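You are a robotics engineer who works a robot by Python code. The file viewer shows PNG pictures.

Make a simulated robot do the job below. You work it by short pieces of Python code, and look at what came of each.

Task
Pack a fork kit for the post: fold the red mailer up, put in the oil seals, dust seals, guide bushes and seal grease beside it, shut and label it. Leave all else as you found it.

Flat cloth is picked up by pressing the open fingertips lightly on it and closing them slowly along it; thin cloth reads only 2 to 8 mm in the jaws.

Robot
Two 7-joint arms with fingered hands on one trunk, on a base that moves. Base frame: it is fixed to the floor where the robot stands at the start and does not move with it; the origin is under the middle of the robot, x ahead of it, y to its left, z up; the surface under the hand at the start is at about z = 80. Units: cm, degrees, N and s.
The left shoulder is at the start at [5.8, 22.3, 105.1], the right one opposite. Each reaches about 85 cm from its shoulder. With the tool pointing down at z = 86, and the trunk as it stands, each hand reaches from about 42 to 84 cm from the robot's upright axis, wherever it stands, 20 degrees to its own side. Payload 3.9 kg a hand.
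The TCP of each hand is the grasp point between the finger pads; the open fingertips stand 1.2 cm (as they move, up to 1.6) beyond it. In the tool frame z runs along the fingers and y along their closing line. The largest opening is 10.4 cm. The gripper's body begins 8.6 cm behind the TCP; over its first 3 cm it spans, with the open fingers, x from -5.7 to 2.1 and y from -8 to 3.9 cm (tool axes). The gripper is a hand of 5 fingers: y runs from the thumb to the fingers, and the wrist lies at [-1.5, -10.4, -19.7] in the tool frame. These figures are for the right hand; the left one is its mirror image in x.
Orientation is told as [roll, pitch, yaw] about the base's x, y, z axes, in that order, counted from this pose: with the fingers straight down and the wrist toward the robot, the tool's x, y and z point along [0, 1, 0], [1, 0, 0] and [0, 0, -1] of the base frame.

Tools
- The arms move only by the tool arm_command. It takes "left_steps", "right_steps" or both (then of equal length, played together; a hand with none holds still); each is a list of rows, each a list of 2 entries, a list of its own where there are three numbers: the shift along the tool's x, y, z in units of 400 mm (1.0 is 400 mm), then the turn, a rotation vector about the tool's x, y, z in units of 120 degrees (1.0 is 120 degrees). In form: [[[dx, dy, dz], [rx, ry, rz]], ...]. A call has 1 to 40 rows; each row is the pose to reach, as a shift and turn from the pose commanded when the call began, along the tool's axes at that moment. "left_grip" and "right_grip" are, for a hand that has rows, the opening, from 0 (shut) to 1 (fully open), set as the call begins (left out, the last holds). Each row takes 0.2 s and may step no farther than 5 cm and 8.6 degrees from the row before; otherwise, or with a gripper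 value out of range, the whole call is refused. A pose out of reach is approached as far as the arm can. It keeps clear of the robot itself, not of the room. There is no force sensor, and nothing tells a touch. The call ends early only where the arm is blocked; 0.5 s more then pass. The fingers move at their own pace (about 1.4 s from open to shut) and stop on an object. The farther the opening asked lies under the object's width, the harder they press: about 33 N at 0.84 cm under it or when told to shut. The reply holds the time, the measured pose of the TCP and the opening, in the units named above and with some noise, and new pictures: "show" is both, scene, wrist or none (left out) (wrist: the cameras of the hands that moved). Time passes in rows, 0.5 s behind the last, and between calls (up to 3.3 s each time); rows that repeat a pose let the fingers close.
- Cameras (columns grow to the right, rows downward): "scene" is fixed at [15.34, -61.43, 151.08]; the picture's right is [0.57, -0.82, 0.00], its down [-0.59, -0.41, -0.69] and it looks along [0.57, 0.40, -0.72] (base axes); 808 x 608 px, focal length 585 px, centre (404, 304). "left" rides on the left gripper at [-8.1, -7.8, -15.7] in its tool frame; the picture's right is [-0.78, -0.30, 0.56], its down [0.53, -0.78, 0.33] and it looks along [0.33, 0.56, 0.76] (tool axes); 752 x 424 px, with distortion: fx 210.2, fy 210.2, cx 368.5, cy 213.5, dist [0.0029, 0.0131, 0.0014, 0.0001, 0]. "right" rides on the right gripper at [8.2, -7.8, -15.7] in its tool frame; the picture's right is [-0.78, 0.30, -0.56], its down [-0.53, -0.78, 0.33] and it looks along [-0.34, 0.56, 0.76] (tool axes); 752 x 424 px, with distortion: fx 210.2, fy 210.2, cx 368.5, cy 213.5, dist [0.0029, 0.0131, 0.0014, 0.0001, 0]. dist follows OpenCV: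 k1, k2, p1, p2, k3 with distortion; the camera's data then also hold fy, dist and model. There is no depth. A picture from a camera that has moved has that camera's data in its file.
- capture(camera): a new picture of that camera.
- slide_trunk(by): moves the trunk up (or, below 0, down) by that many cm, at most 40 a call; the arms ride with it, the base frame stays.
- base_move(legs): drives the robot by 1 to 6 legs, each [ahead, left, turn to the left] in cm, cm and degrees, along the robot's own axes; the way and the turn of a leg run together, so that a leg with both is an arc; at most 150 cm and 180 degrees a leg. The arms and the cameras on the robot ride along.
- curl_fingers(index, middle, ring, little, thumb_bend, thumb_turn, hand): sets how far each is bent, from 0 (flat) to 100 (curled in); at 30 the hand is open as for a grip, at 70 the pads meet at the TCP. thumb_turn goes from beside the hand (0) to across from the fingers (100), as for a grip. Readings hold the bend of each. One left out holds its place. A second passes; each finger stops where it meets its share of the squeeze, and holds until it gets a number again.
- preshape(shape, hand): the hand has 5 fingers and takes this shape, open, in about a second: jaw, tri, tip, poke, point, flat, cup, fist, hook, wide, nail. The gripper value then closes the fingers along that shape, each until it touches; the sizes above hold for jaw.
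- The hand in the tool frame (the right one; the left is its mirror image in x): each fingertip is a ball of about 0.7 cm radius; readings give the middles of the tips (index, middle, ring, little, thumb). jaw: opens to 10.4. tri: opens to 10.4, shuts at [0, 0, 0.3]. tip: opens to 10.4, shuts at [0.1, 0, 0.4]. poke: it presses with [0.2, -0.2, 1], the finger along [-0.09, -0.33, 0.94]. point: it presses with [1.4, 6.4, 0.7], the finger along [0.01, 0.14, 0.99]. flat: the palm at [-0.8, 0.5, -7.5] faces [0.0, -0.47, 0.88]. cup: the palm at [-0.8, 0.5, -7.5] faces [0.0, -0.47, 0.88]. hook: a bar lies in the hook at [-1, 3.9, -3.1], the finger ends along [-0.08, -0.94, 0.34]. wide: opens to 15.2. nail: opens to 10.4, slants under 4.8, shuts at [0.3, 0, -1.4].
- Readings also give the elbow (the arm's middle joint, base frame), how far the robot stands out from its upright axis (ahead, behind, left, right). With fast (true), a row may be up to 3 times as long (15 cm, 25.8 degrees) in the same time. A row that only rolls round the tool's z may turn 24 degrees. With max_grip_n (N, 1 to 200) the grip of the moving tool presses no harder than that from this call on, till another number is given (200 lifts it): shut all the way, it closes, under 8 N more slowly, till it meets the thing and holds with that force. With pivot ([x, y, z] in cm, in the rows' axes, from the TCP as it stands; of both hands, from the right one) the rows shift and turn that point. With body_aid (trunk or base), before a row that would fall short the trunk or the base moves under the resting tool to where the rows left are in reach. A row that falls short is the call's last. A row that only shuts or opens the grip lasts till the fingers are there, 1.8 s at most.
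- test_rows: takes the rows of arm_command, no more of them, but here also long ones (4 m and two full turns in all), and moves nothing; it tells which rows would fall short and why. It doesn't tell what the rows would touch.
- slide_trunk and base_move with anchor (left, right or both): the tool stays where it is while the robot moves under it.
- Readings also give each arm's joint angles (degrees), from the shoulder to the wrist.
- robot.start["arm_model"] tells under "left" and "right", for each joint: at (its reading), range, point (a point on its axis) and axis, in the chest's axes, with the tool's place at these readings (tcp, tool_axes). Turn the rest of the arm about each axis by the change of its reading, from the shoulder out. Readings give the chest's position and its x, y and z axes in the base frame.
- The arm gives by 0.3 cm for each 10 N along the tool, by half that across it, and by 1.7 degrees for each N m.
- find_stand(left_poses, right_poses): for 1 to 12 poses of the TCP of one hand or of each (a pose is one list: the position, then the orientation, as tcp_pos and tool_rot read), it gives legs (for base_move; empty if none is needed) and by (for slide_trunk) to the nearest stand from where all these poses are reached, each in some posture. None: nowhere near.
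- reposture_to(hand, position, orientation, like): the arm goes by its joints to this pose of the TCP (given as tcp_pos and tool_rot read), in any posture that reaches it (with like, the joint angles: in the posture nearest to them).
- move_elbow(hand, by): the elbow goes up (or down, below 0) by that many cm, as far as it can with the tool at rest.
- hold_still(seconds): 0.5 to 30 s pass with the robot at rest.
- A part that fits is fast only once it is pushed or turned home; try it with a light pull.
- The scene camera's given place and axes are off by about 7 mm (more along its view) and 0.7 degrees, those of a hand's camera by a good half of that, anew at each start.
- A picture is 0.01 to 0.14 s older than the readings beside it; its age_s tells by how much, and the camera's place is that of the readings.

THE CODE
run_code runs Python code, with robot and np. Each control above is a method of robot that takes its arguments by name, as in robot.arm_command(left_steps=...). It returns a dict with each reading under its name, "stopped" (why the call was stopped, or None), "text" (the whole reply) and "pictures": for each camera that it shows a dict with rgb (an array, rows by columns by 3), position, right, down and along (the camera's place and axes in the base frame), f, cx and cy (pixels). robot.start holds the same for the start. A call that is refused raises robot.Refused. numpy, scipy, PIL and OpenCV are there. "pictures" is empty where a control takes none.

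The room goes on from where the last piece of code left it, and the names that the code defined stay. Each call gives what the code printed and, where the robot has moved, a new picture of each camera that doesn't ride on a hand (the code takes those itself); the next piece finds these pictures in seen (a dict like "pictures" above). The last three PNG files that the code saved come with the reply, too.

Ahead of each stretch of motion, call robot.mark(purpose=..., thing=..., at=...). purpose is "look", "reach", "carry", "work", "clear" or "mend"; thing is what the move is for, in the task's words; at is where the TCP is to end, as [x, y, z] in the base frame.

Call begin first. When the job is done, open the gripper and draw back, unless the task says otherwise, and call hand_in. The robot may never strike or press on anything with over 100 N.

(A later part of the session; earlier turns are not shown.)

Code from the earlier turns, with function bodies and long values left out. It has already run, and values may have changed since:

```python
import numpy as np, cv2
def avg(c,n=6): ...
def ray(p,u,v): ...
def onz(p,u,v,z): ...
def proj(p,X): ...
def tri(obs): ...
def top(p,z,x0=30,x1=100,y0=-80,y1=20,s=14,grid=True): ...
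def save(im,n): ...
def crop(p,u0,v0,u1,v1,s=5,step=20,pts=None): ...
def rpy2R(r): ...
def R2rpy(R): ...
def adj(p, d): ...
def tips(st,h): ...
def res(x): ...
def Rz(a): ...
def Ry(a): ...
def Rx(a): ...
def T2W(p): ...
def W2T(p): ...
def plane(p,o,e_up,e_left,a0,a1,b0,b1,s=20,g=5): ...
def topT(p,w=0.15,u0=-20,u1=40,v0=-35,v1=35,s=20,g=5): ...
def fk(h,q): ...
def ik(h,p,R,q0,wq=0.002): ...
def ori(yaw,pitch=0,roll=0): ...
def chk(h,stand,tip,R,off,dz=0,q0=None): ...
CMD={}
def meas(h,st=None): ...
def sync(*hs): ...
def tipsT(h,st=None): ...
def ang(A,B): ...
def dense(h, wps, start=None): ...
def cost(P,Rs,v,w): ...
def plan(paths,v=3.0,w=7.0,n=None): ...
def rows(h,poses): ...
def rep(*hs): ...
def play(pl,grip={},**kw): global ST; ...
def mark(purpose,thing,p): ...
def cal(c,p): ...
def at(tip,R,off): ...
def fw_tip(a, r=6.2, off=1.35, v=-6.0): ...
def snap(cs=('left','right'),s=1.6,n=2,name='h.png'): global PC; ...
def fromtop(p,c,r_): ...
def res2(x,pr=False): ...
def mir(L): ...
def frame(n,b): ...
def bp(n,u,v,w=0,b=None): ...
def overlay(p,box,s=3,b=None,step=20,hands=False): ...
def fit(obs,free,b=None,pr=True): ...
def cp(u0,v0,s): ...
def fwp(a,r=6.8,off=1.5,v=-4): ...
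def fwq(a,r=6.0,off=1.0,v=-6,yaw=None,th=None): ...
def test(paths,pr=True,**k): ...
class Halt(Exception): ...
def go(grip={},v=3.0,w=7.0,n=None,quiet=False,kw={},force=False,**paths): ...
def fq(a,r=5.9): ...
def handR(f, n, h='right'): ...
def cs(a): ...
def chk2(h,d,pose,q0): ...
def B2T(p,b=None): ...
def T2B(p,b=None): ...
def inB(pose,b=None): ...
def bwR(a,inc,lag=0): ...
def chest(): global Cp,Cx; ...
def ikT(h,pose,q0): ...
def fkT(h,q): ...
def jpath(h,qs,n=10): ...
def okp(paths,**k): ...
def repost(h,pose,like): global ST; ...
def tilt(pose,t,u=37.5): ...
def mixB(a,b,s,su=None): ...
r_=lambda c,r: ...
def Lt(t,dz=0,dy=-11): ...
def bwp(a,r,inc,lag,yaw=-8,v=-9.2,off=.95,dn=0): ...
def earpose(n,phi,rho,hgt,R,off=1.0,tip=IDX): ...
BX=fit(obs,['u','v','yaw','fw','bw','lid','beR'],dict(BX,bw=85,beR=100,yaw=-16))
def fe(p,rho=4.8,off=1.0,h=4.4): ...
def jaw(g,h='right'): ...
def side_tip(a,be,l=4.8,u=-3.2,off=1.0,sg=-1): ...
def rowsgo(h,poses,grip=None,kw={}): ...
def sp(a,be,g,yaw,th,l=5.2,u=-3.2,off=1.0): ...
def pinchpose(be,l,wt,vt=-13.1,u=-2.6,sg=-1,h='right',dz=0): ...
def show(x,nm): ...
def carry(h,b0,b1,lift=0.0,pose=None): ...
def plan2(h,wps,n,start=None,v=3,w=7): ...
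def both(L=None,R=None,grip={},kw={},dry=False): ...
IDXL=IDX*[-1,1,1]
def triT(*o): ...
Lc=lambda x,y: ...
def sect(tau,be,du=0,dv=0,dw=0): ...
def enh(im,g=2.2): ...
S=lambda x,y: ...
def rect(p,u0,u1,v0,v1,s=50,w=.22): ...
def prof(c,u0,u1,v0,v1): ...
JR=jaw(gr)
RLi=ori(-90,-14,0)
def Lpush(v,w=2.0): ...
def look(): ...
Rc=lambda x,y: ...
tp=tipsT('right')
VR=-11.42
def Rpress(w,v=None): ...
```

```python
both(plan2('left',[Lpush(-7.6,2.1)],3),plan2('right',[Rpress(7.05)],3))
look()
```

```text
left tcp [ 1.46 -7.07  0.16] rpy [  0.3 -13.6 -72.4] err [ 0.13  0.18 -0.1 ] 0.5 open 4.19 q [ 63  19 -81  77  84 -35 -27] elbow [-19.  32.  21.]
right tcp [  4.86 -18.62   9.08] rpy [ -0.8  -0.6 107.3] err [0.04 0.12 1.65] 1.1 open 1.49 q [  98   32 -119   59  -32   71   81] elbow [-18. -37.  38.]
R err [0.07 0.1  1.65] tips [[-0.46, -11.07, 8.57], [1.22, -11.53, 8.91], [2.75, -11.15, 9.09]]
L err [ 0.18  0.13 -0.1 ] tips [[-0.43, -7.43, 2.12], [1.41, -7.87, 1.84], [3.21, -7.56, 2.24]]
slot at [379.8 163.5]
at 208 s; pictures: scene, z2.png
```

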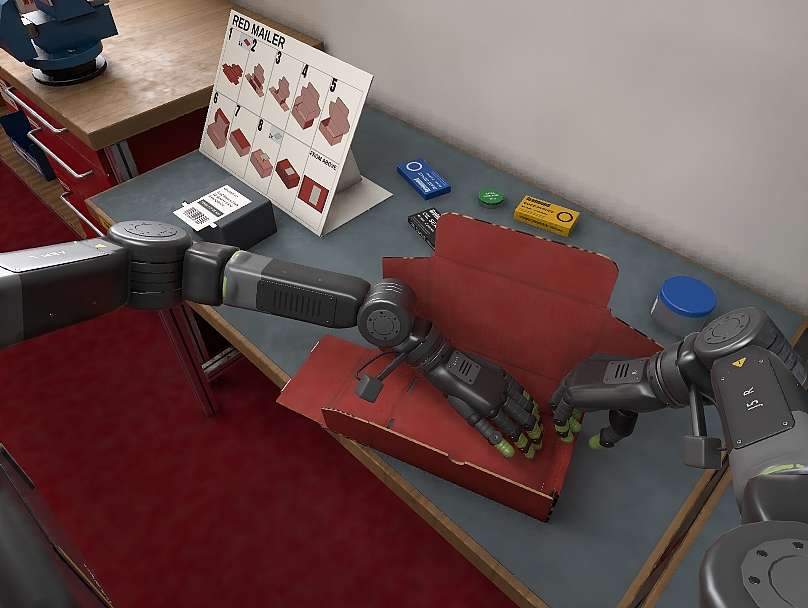

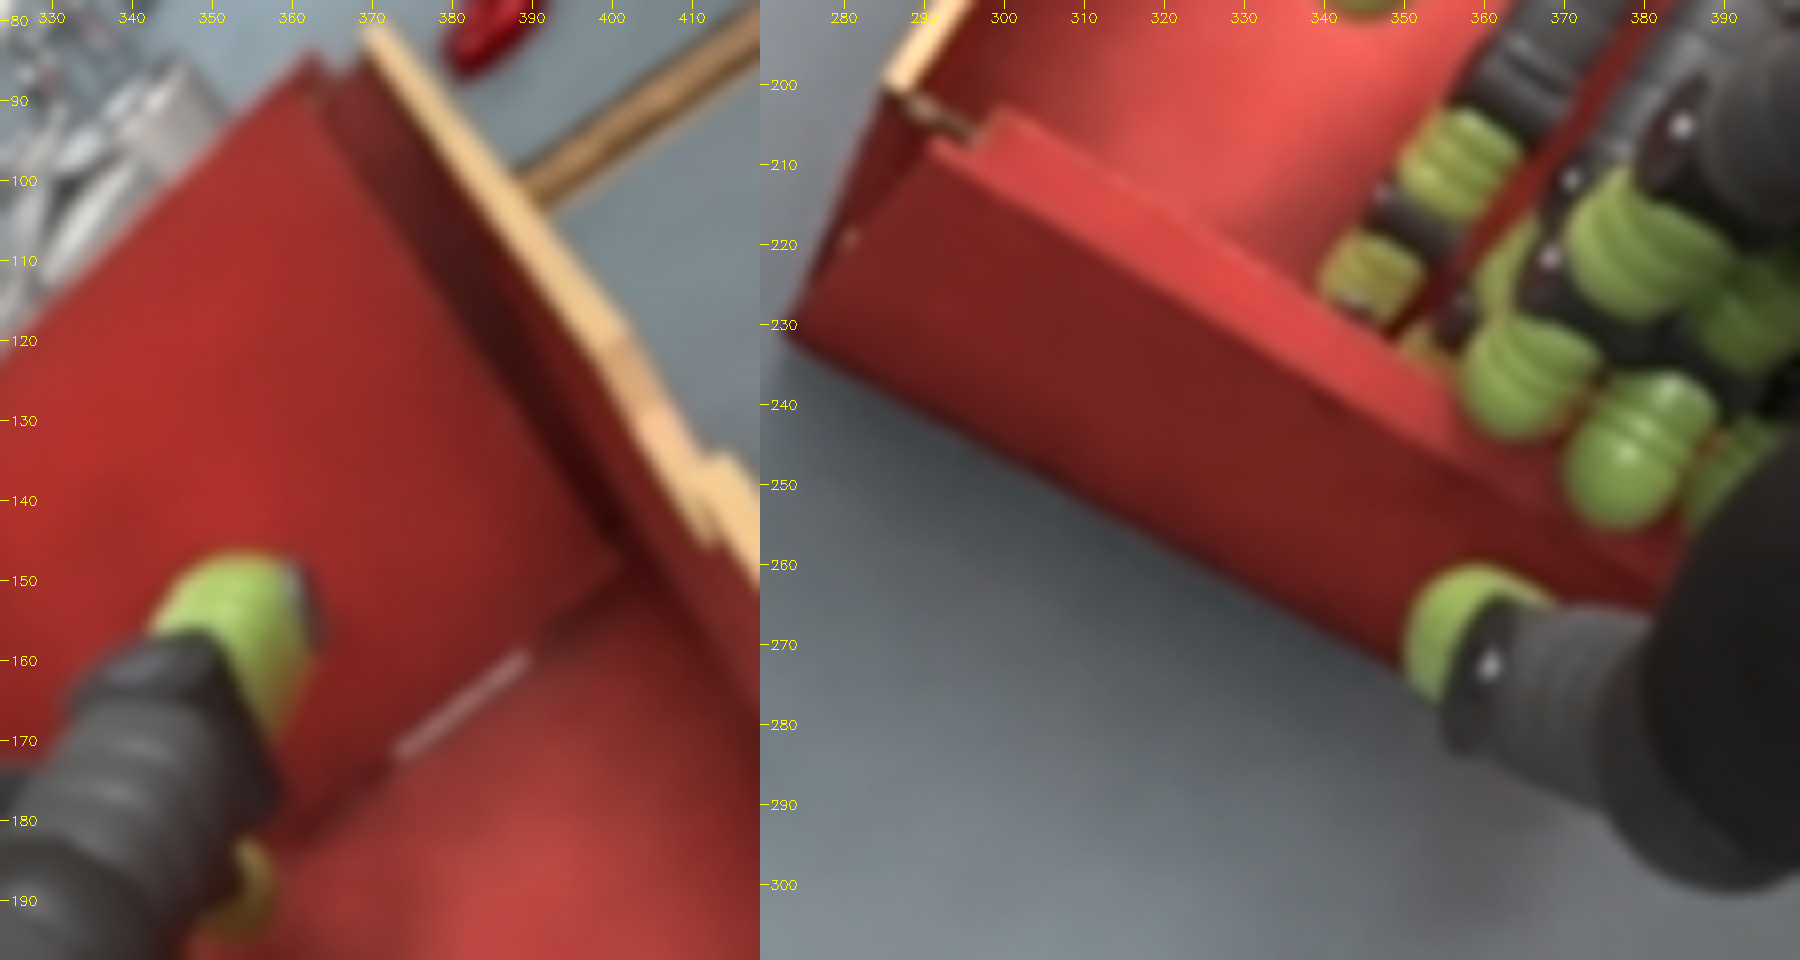

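```python
mark('work','red mailer: push the right tabs into their slots',Lpush(-10.05,2.0)[0])
both(plan2('left',[Lpush(-10.05,2.0)],6))
look()
```

```text
left tcp [ 1.97 -9.02  0.36] rpy [  0.4 -13.9 -72.5] err [-0.11  0.57  0.2 ] 0.4 open 4.19 q [ 63  15 -81  73  83 -35 -27] elbow [-19.  30.  21.]
R err [0.07 0.19 1.71] tips [[-0.43, -11.15, 8.75], [1.17, -11.36, 8.86], [2.75, -11.05, 9.16]]
L err [0.07 0.57 0.2 ] tips [[-0.55, -9.43, 2.35], [1.36, -9.7, 1.82], [3.08, -9.56, 2.48]]
slot at [385.6 174.2]
at 210 s; pictures: scene, z2.png
```

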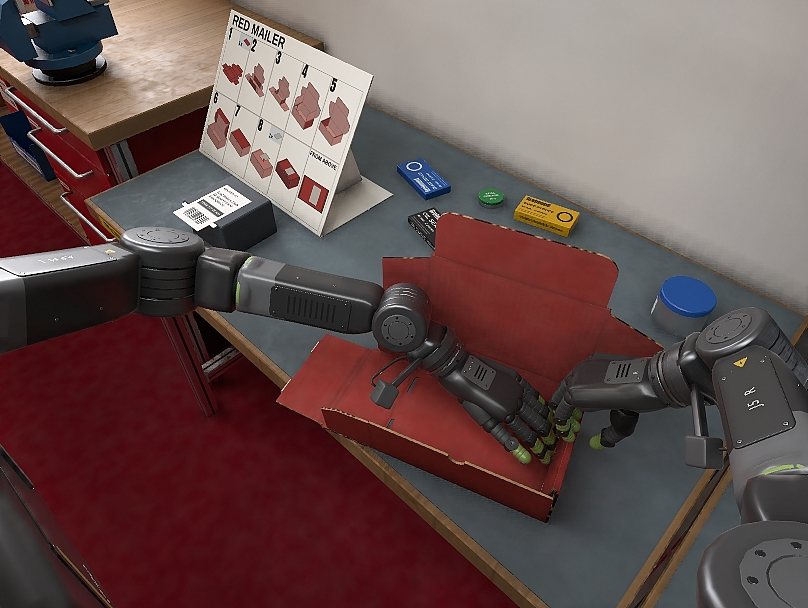

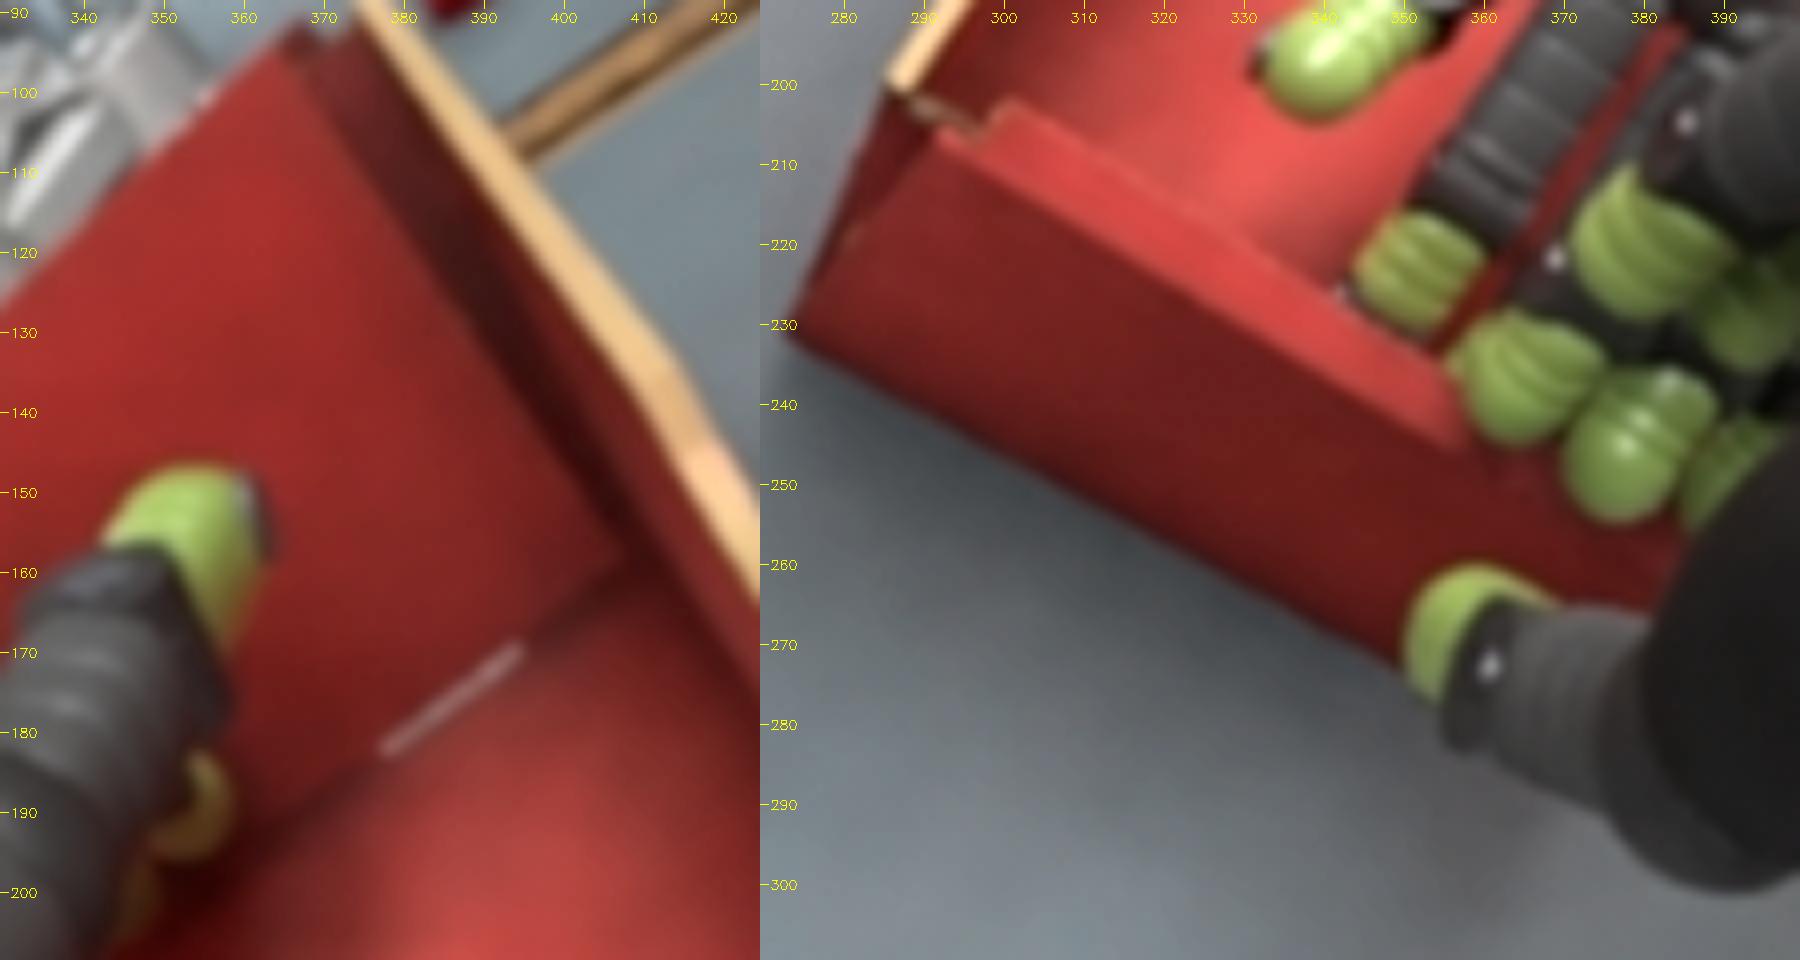

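```python
both(plan2('left',[Lpush(-10.55,2.0)],3))
look()
```

```text
left tcp [ 1.97 -9.25  0.2 ] rpy [  0.3 -14.2 -72.5] err [-0.25  0.81  0.04] 0.4 open 4.19 q [ 63  15 -80  72  84 -35 -28] elbow [-19.  30.  21.]
R err [0.1  0.18 1.73] tips [[-0.5, -11.11, 8.8], [1.21, -11.38, 8.88], [2.79, -11.08, 9.17]]
L err [0.01 0.85 0.04] tips [[-0.62, -9.64, 2.23], [1.25, -9.83, 1.7], [3.02, -9.77, 2.35]]
slot at [384.5 173.2]
at 211 s; pictures: scene, z2.png
```

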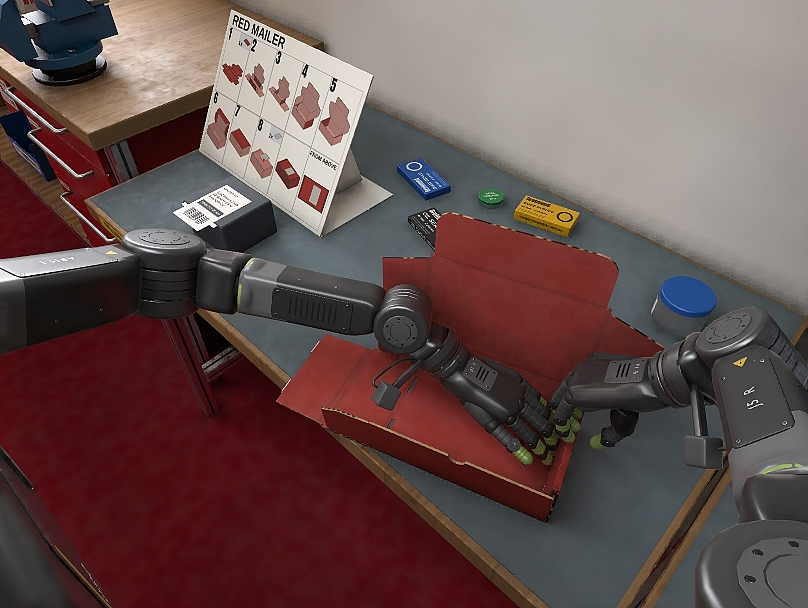

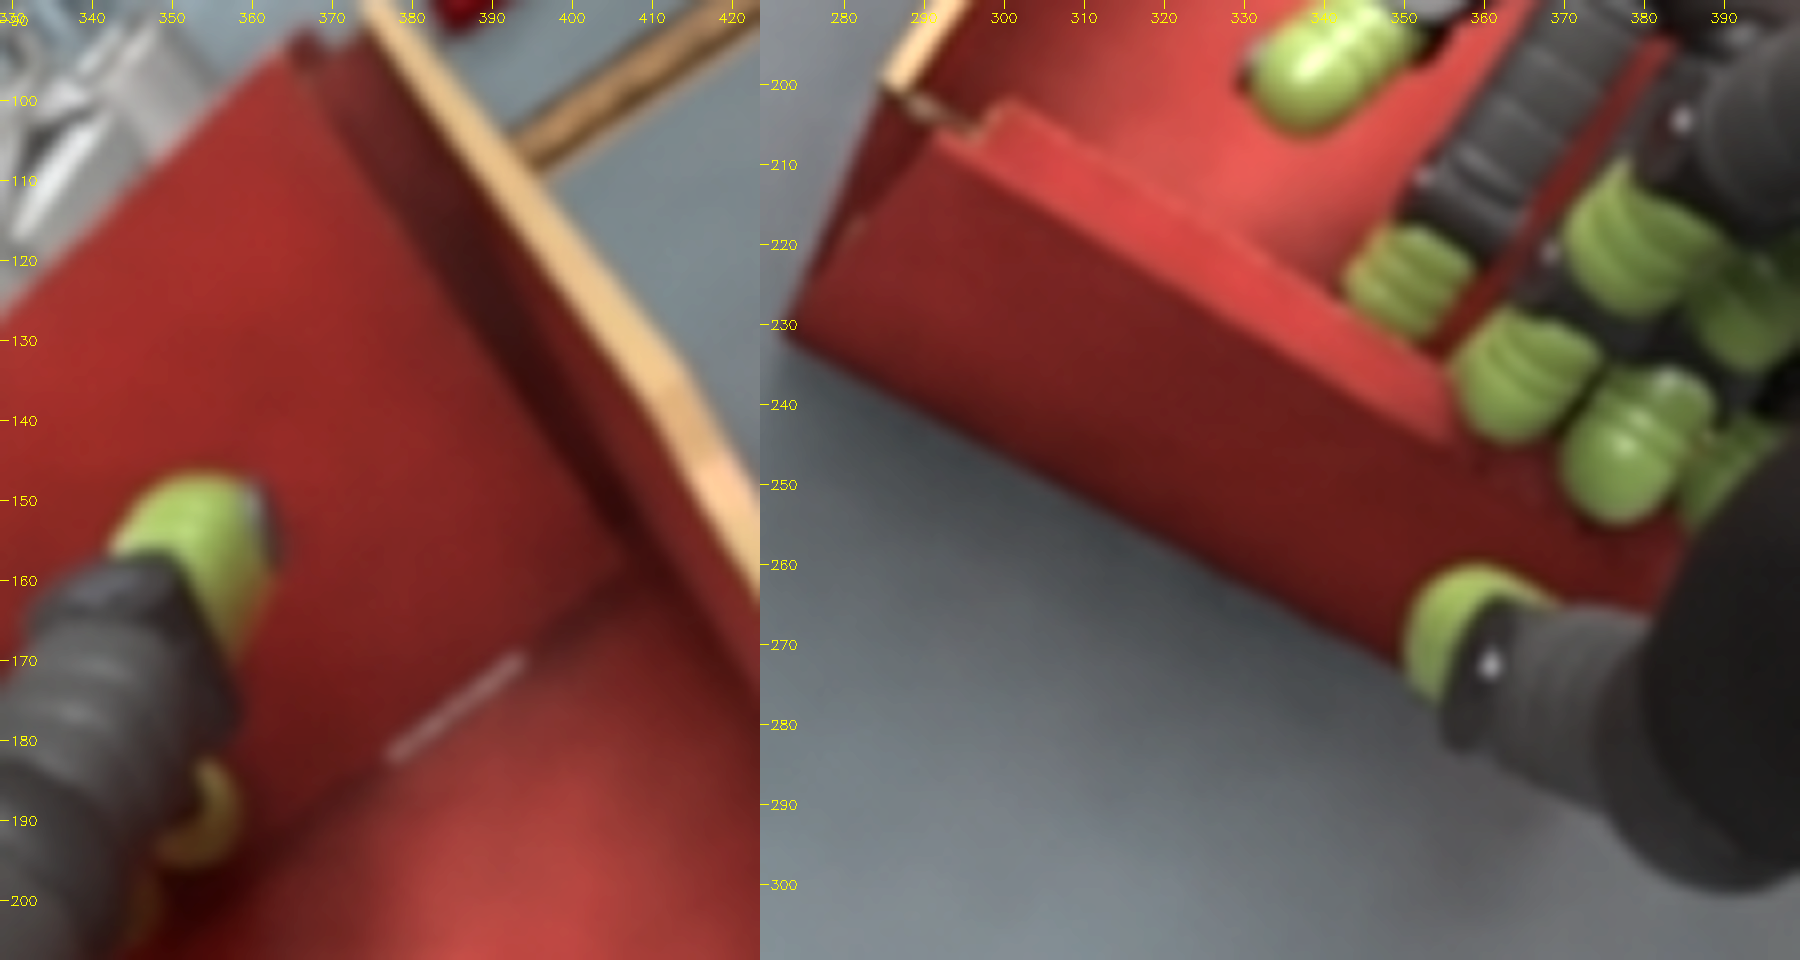

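```python
snap((),n=16)
pts=[proj(PC['scene'],T2W(B2T(np.array([u,v,w])))) for u,v,w in [(-7.85,-11.85,.1),(-7.85,-11.85,8),(-3,-10.9,.3),(-3,-10.4,.3),(-3,-10.9,8),(-7.4,-10.9,8)]]
print(np.round(pts,1))
a=enh(crop(PC['scene'],520,445,585,530,12,10),1.6)
bb=enh(crop(PC['left'],355,145,420,205,17,10),2.2)
save(np.hstack([a,bb]),'z.png')
```

```text
[[542.4 522.2]
 [554.3 492.7]
 [546.4 485.1]
 [542.6 483.5]
 [557.8 454.7]
 [547.3 485.9]]
at 211 s; pictures: z.png
```

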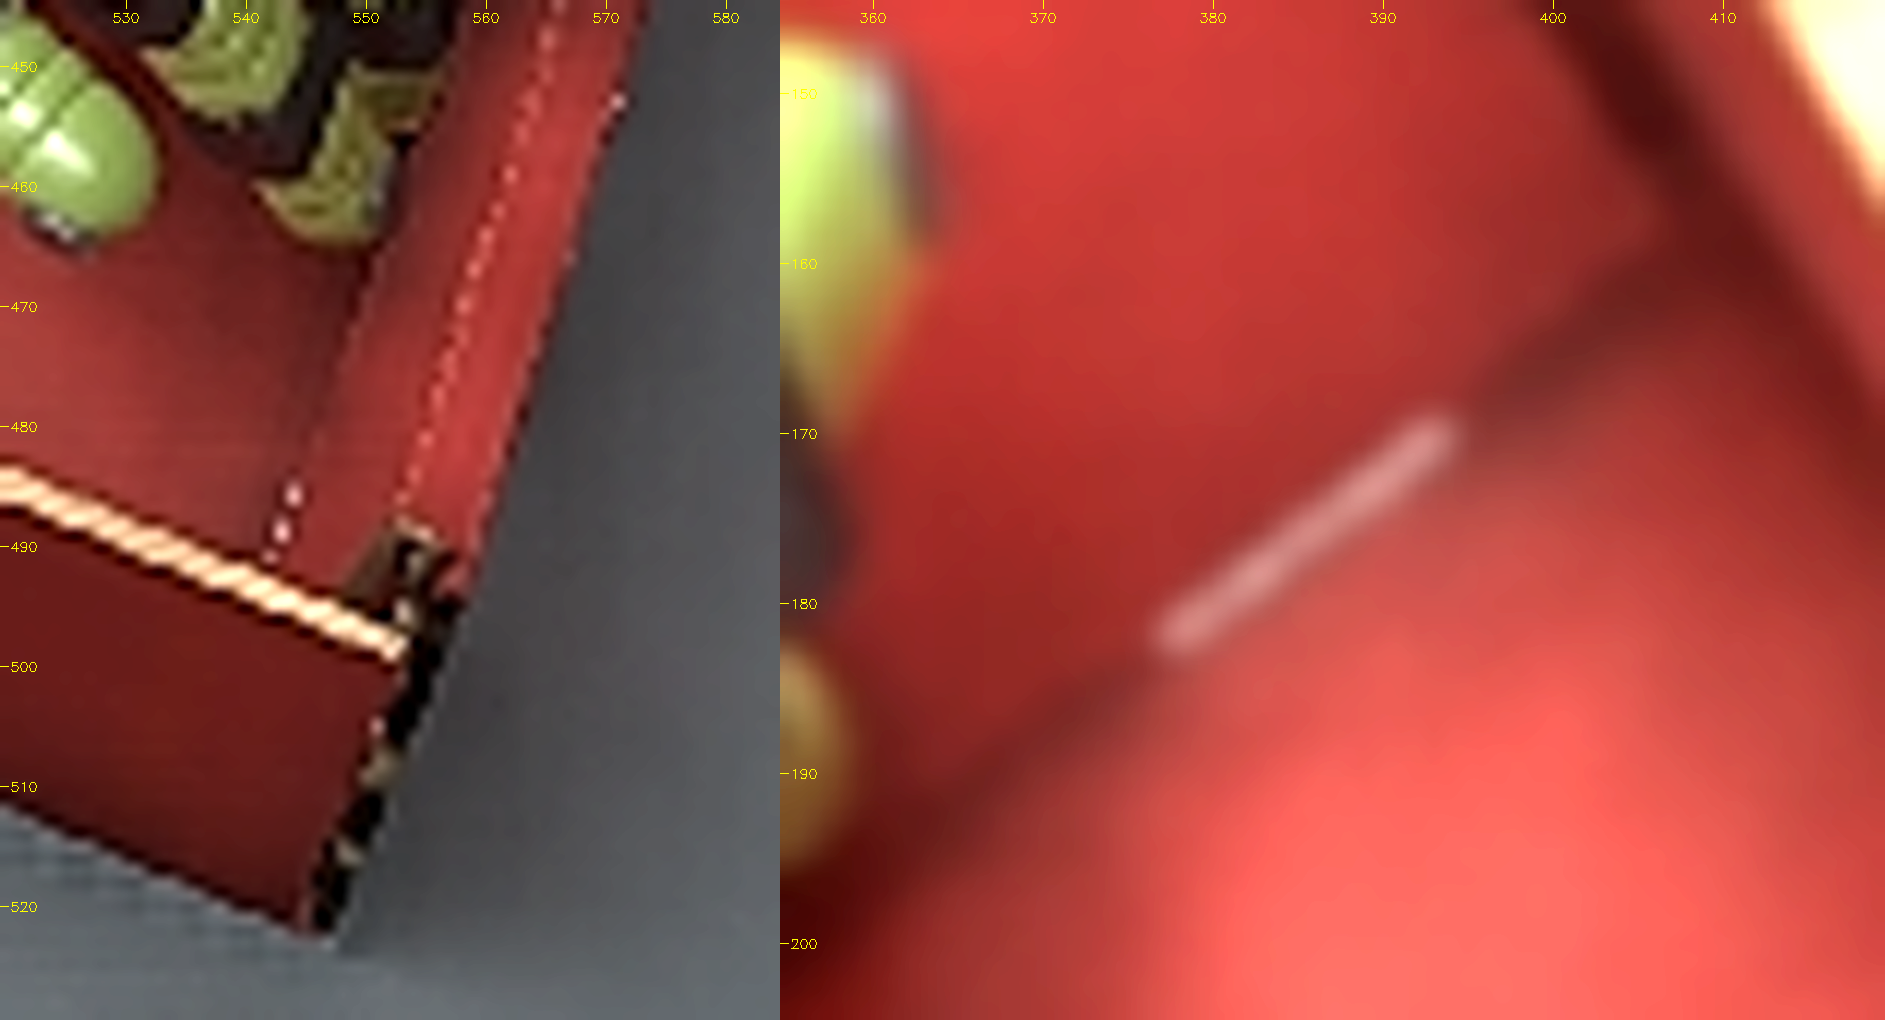

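```python
both(R=plan2('right',[Rpress(7.6)],4));rep('left')
look()
a=enh(crop(PC['scene'],520,445,585,530,12,10),1.6)
bb=enh(crop(PC['left'],355,145,420,205,17,10),2.2)
save(np.hstack([a,bb]),'z.png')
```

```text
right tcp [  4.88 -18.71   9.3 ] rpy [ -0.5  -0.3 107.3] err [0.05 0.03 1.32] 0.7 open 1.6 q [  98   32 -119   58  -32   71   82] elbow [-18. -38.  38.]
left tcp [ 2.1  -9.41  0.21] rpy [  0.2 -14.3 -72.5] err [-0.13  0.65  0.05] 0.4 open 4.31 q [ 63  14 -80  72  84 -35 -28] elbow [-19.  30.  21.]
R err [0.06 0.01 1.32] tips [[-0.54, -11.21, 8.83], [1.18, -11.25, 9.03], [2.74, -11.24, 9.29]]
L err [0.08 0.66 0.05] tips [[-0.48, -9.47, 1.87], [1.32, -9.88, 1.88], [3.09, -9.96, 2.37]]
slot at [384.7 175.6]
at 213 s; pictures: scene, z2.png, z.png
```

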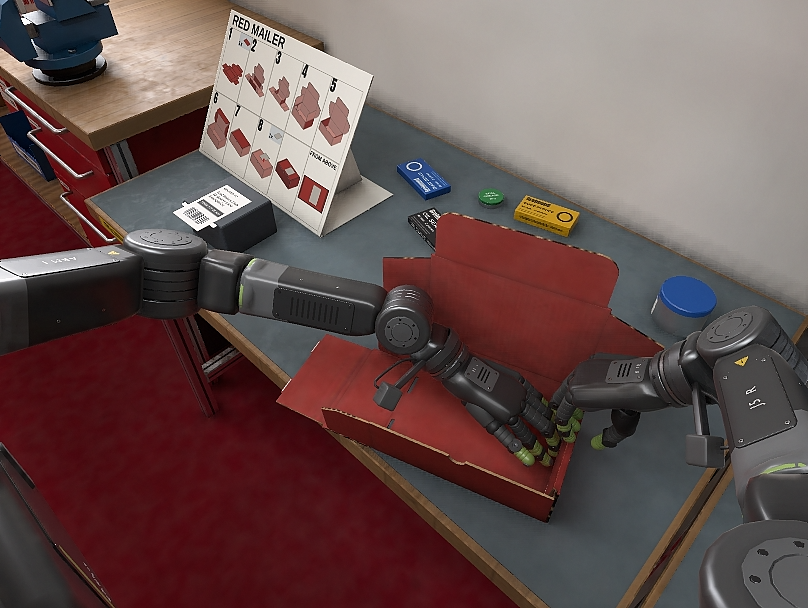

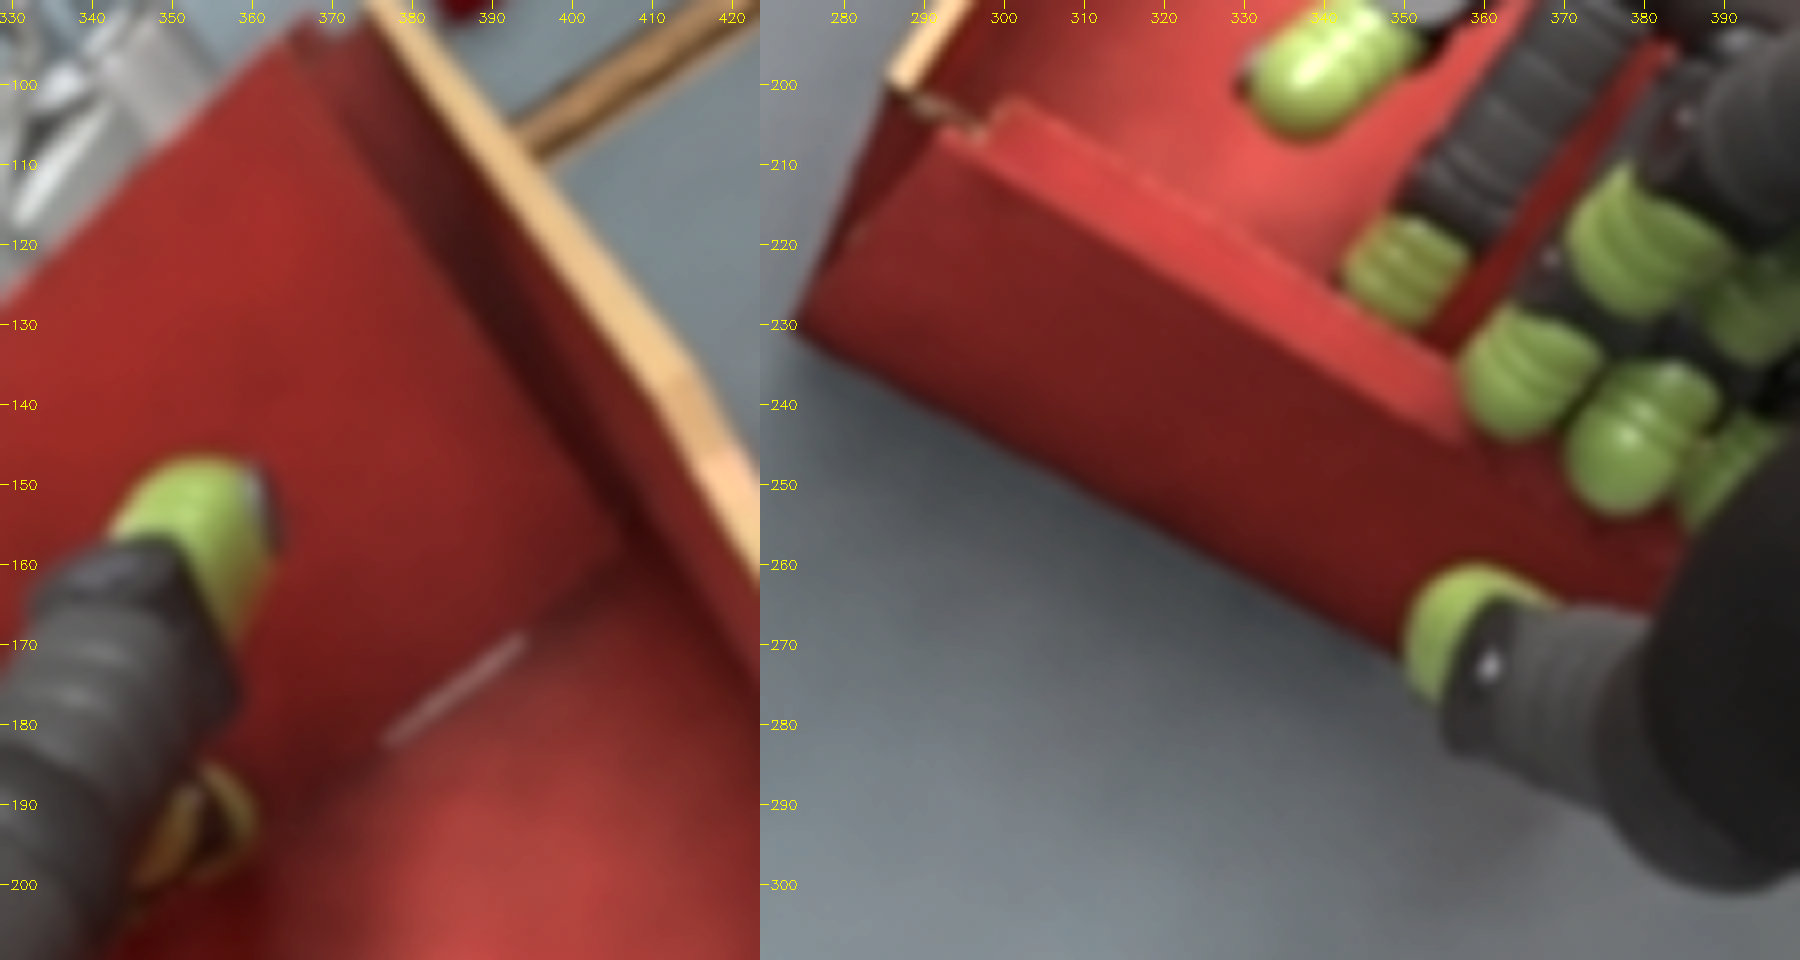

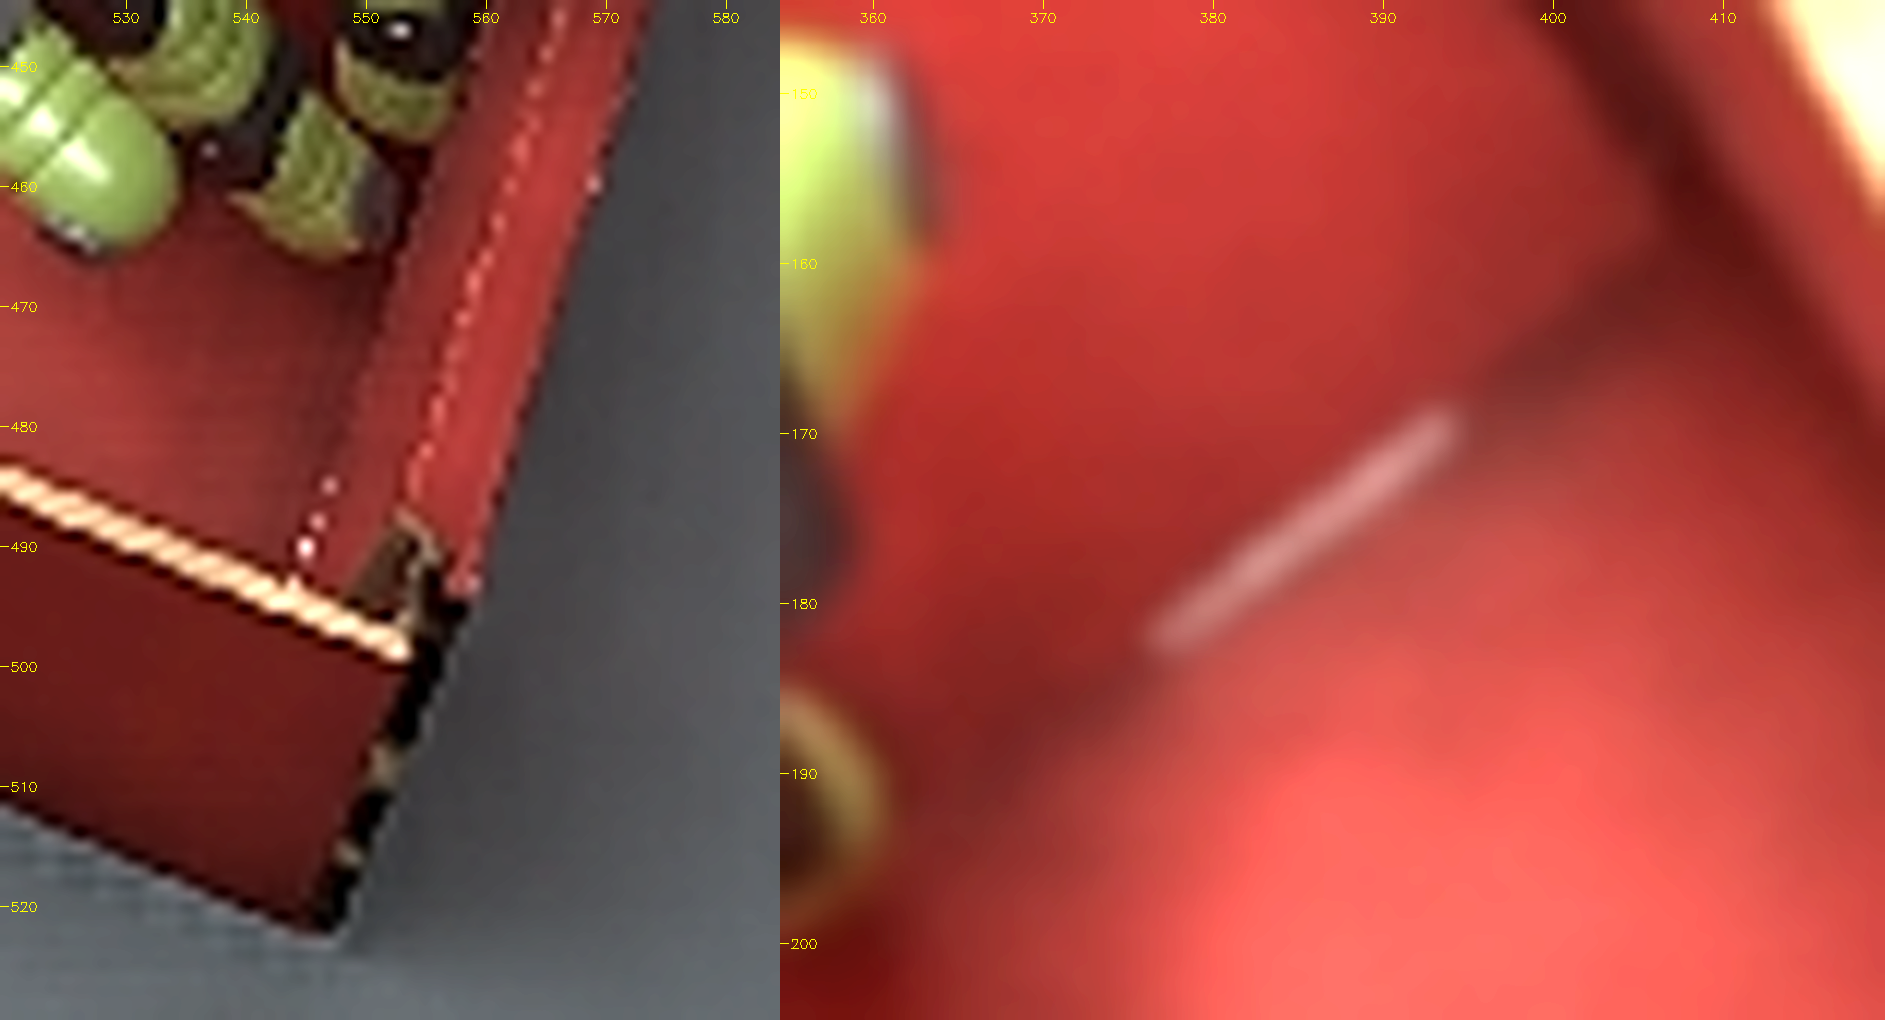

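```python
both(plan2('left',[Lpush(-10.9,2.0)],4),plan2('right',[Rpress(8.05)],4))
look()
a=enh(crop(PC['scene'],520,445,585,530,12,10),1.6)
bb=enh(crop(PC['left'],355,145,420,205,17,10),2.2)
save(np.hstack([a,bb]),'z.png')
```

```text
left tcp [  2.56 -10.36   0.09] rpy [  0.2 -13.7 -72.5] err [ 0.22  0.03 -0.07] 0.4 open 4.31 q [ 64  13 -81  71  83 -35 -27] elbow [-19.  28.  21.]
right tcp [  4.69 -18.84   8.61] rpy [  0.1  -0.2 107.5] err [-0.13 -0.1   0.18] 0.3 open 1.66 q [  98   32 -119   59  -33   71   82] elbow [-18. -38.  38.]
R err [-0.16 -0.06  0.18] tips [[-0.72, -11.44, 8.14], [0.95, -10.58, 7.91], [2.52, -11.3, 8.57]]
L err [ 0.22 -0.04 -0.07] tips [[-0.34, -10.53, 1.69], [1.43, -11.1, 1.61], [3.24, -11.03, 2.18]]
slot at [385.2 179.2]
at 214 s; pictures: scene, z2.png, z.png
```

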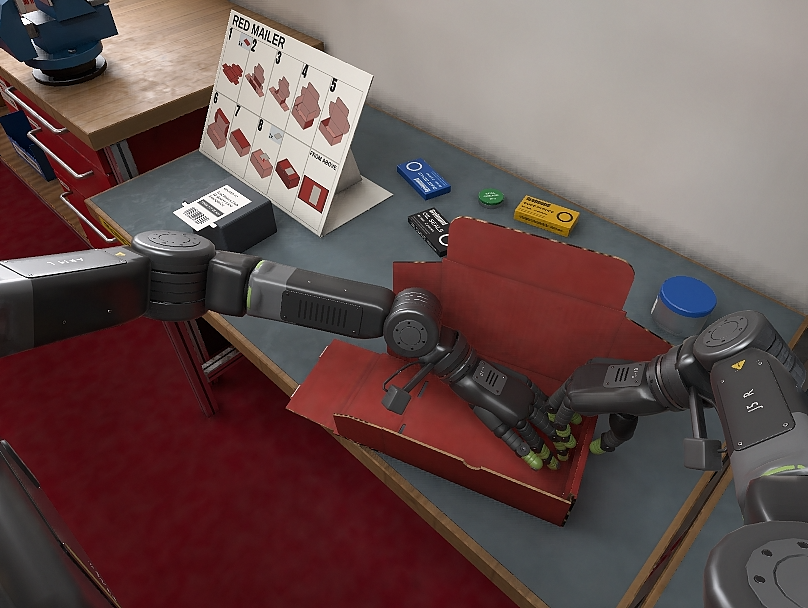

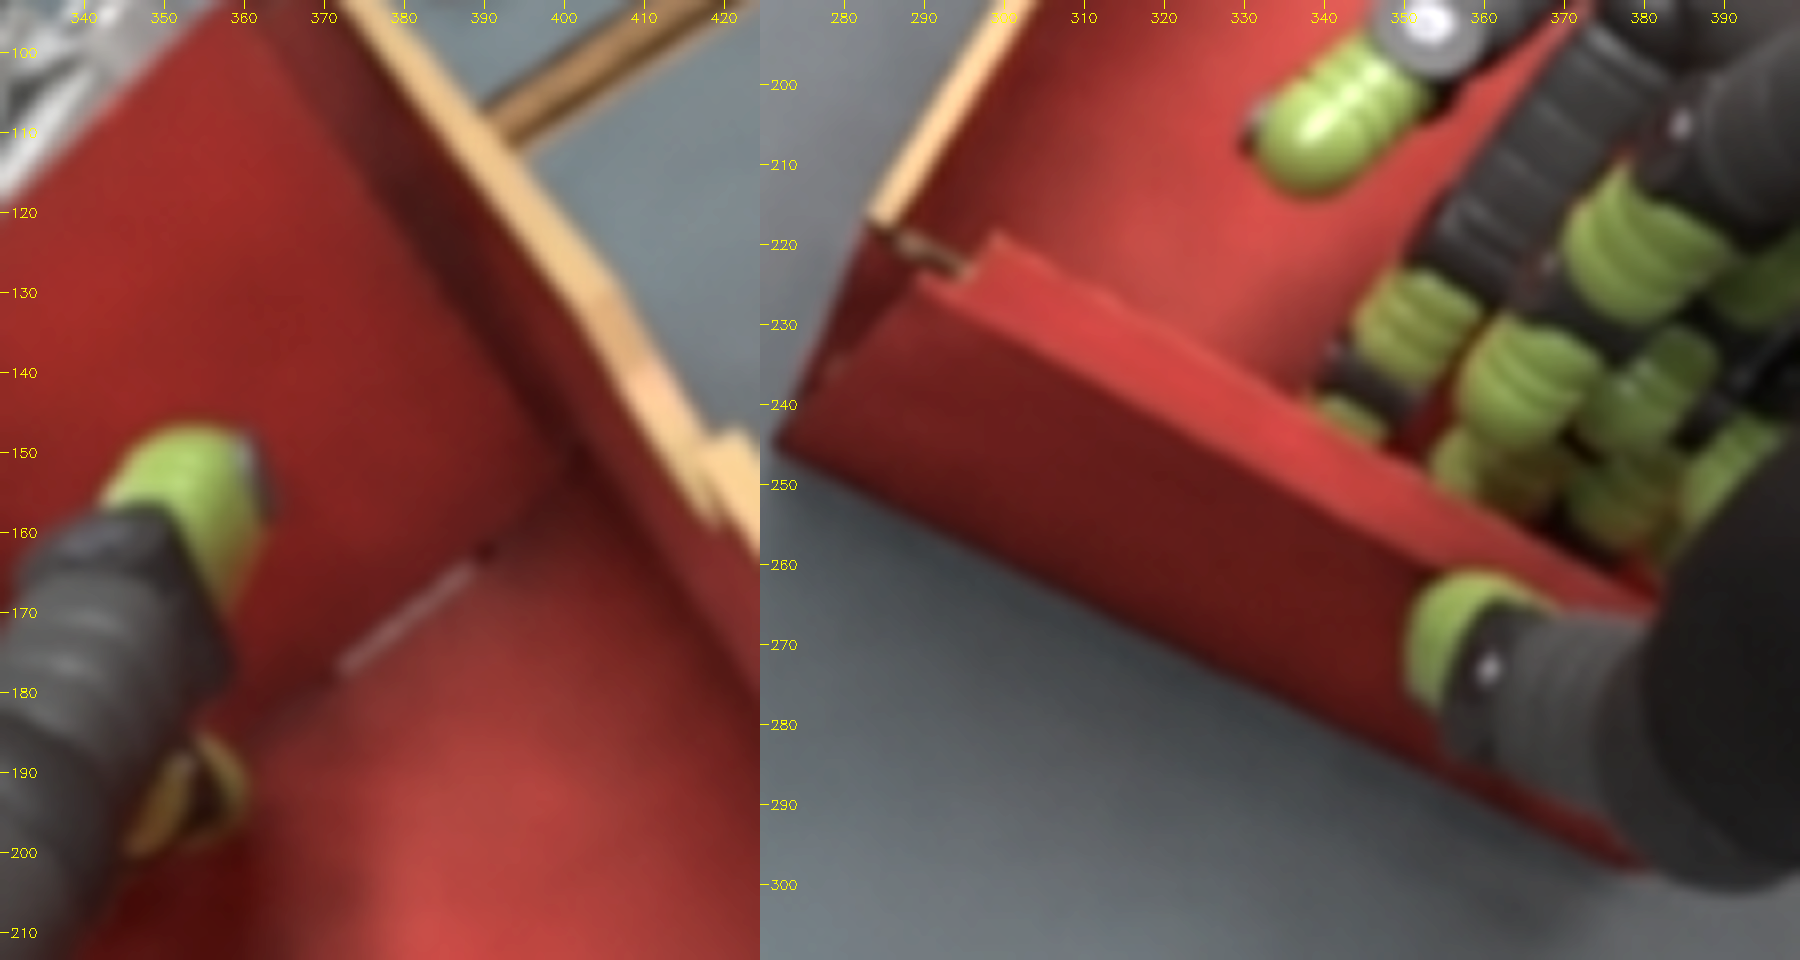

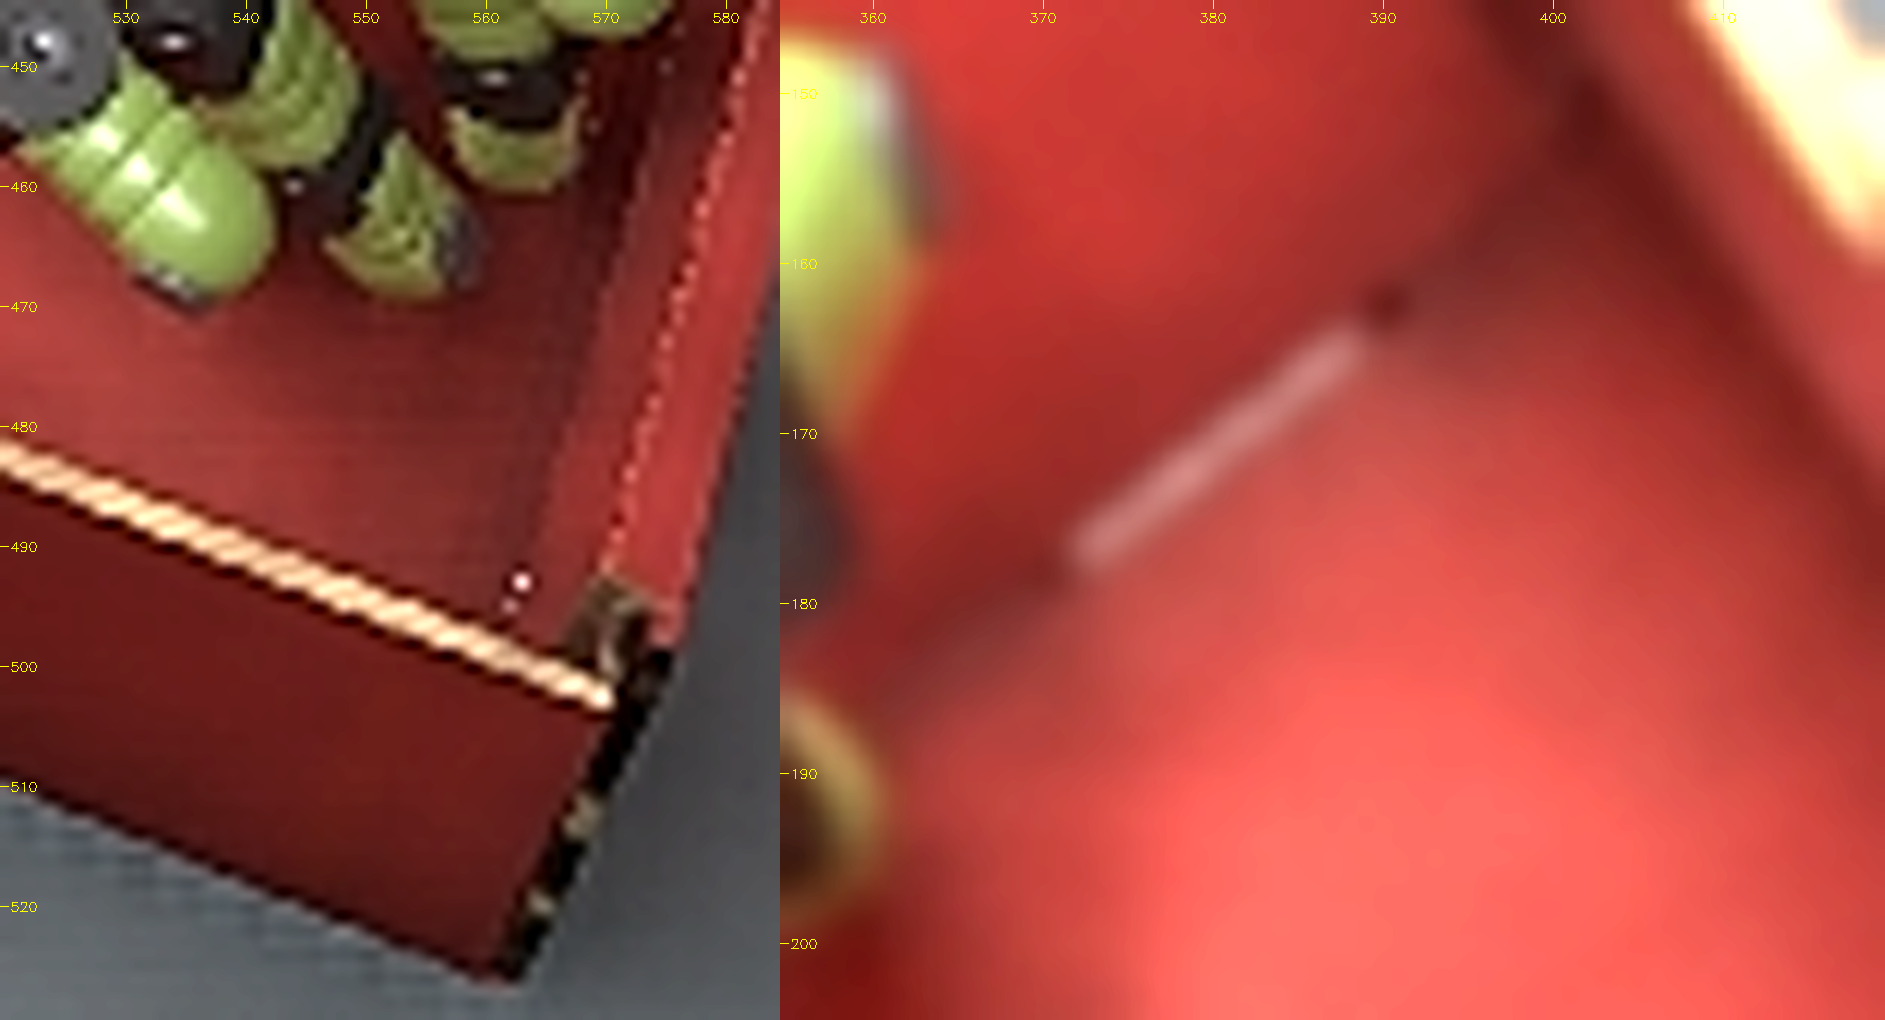

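```python
snap((),n=20)
save(crop(PC['scene'],270,200,680,560,3,20),'z.png')
a=enh(crop(PC['scene'],545,430,600,530,10,10),1.8)
bb=enh(crop(PC['left'],355,145,410,195,20,10),2.4)
save(np.hstack([a,bb]),'z2.png')
```

```text
at 214 s; pictures: z.png, z2.png
```

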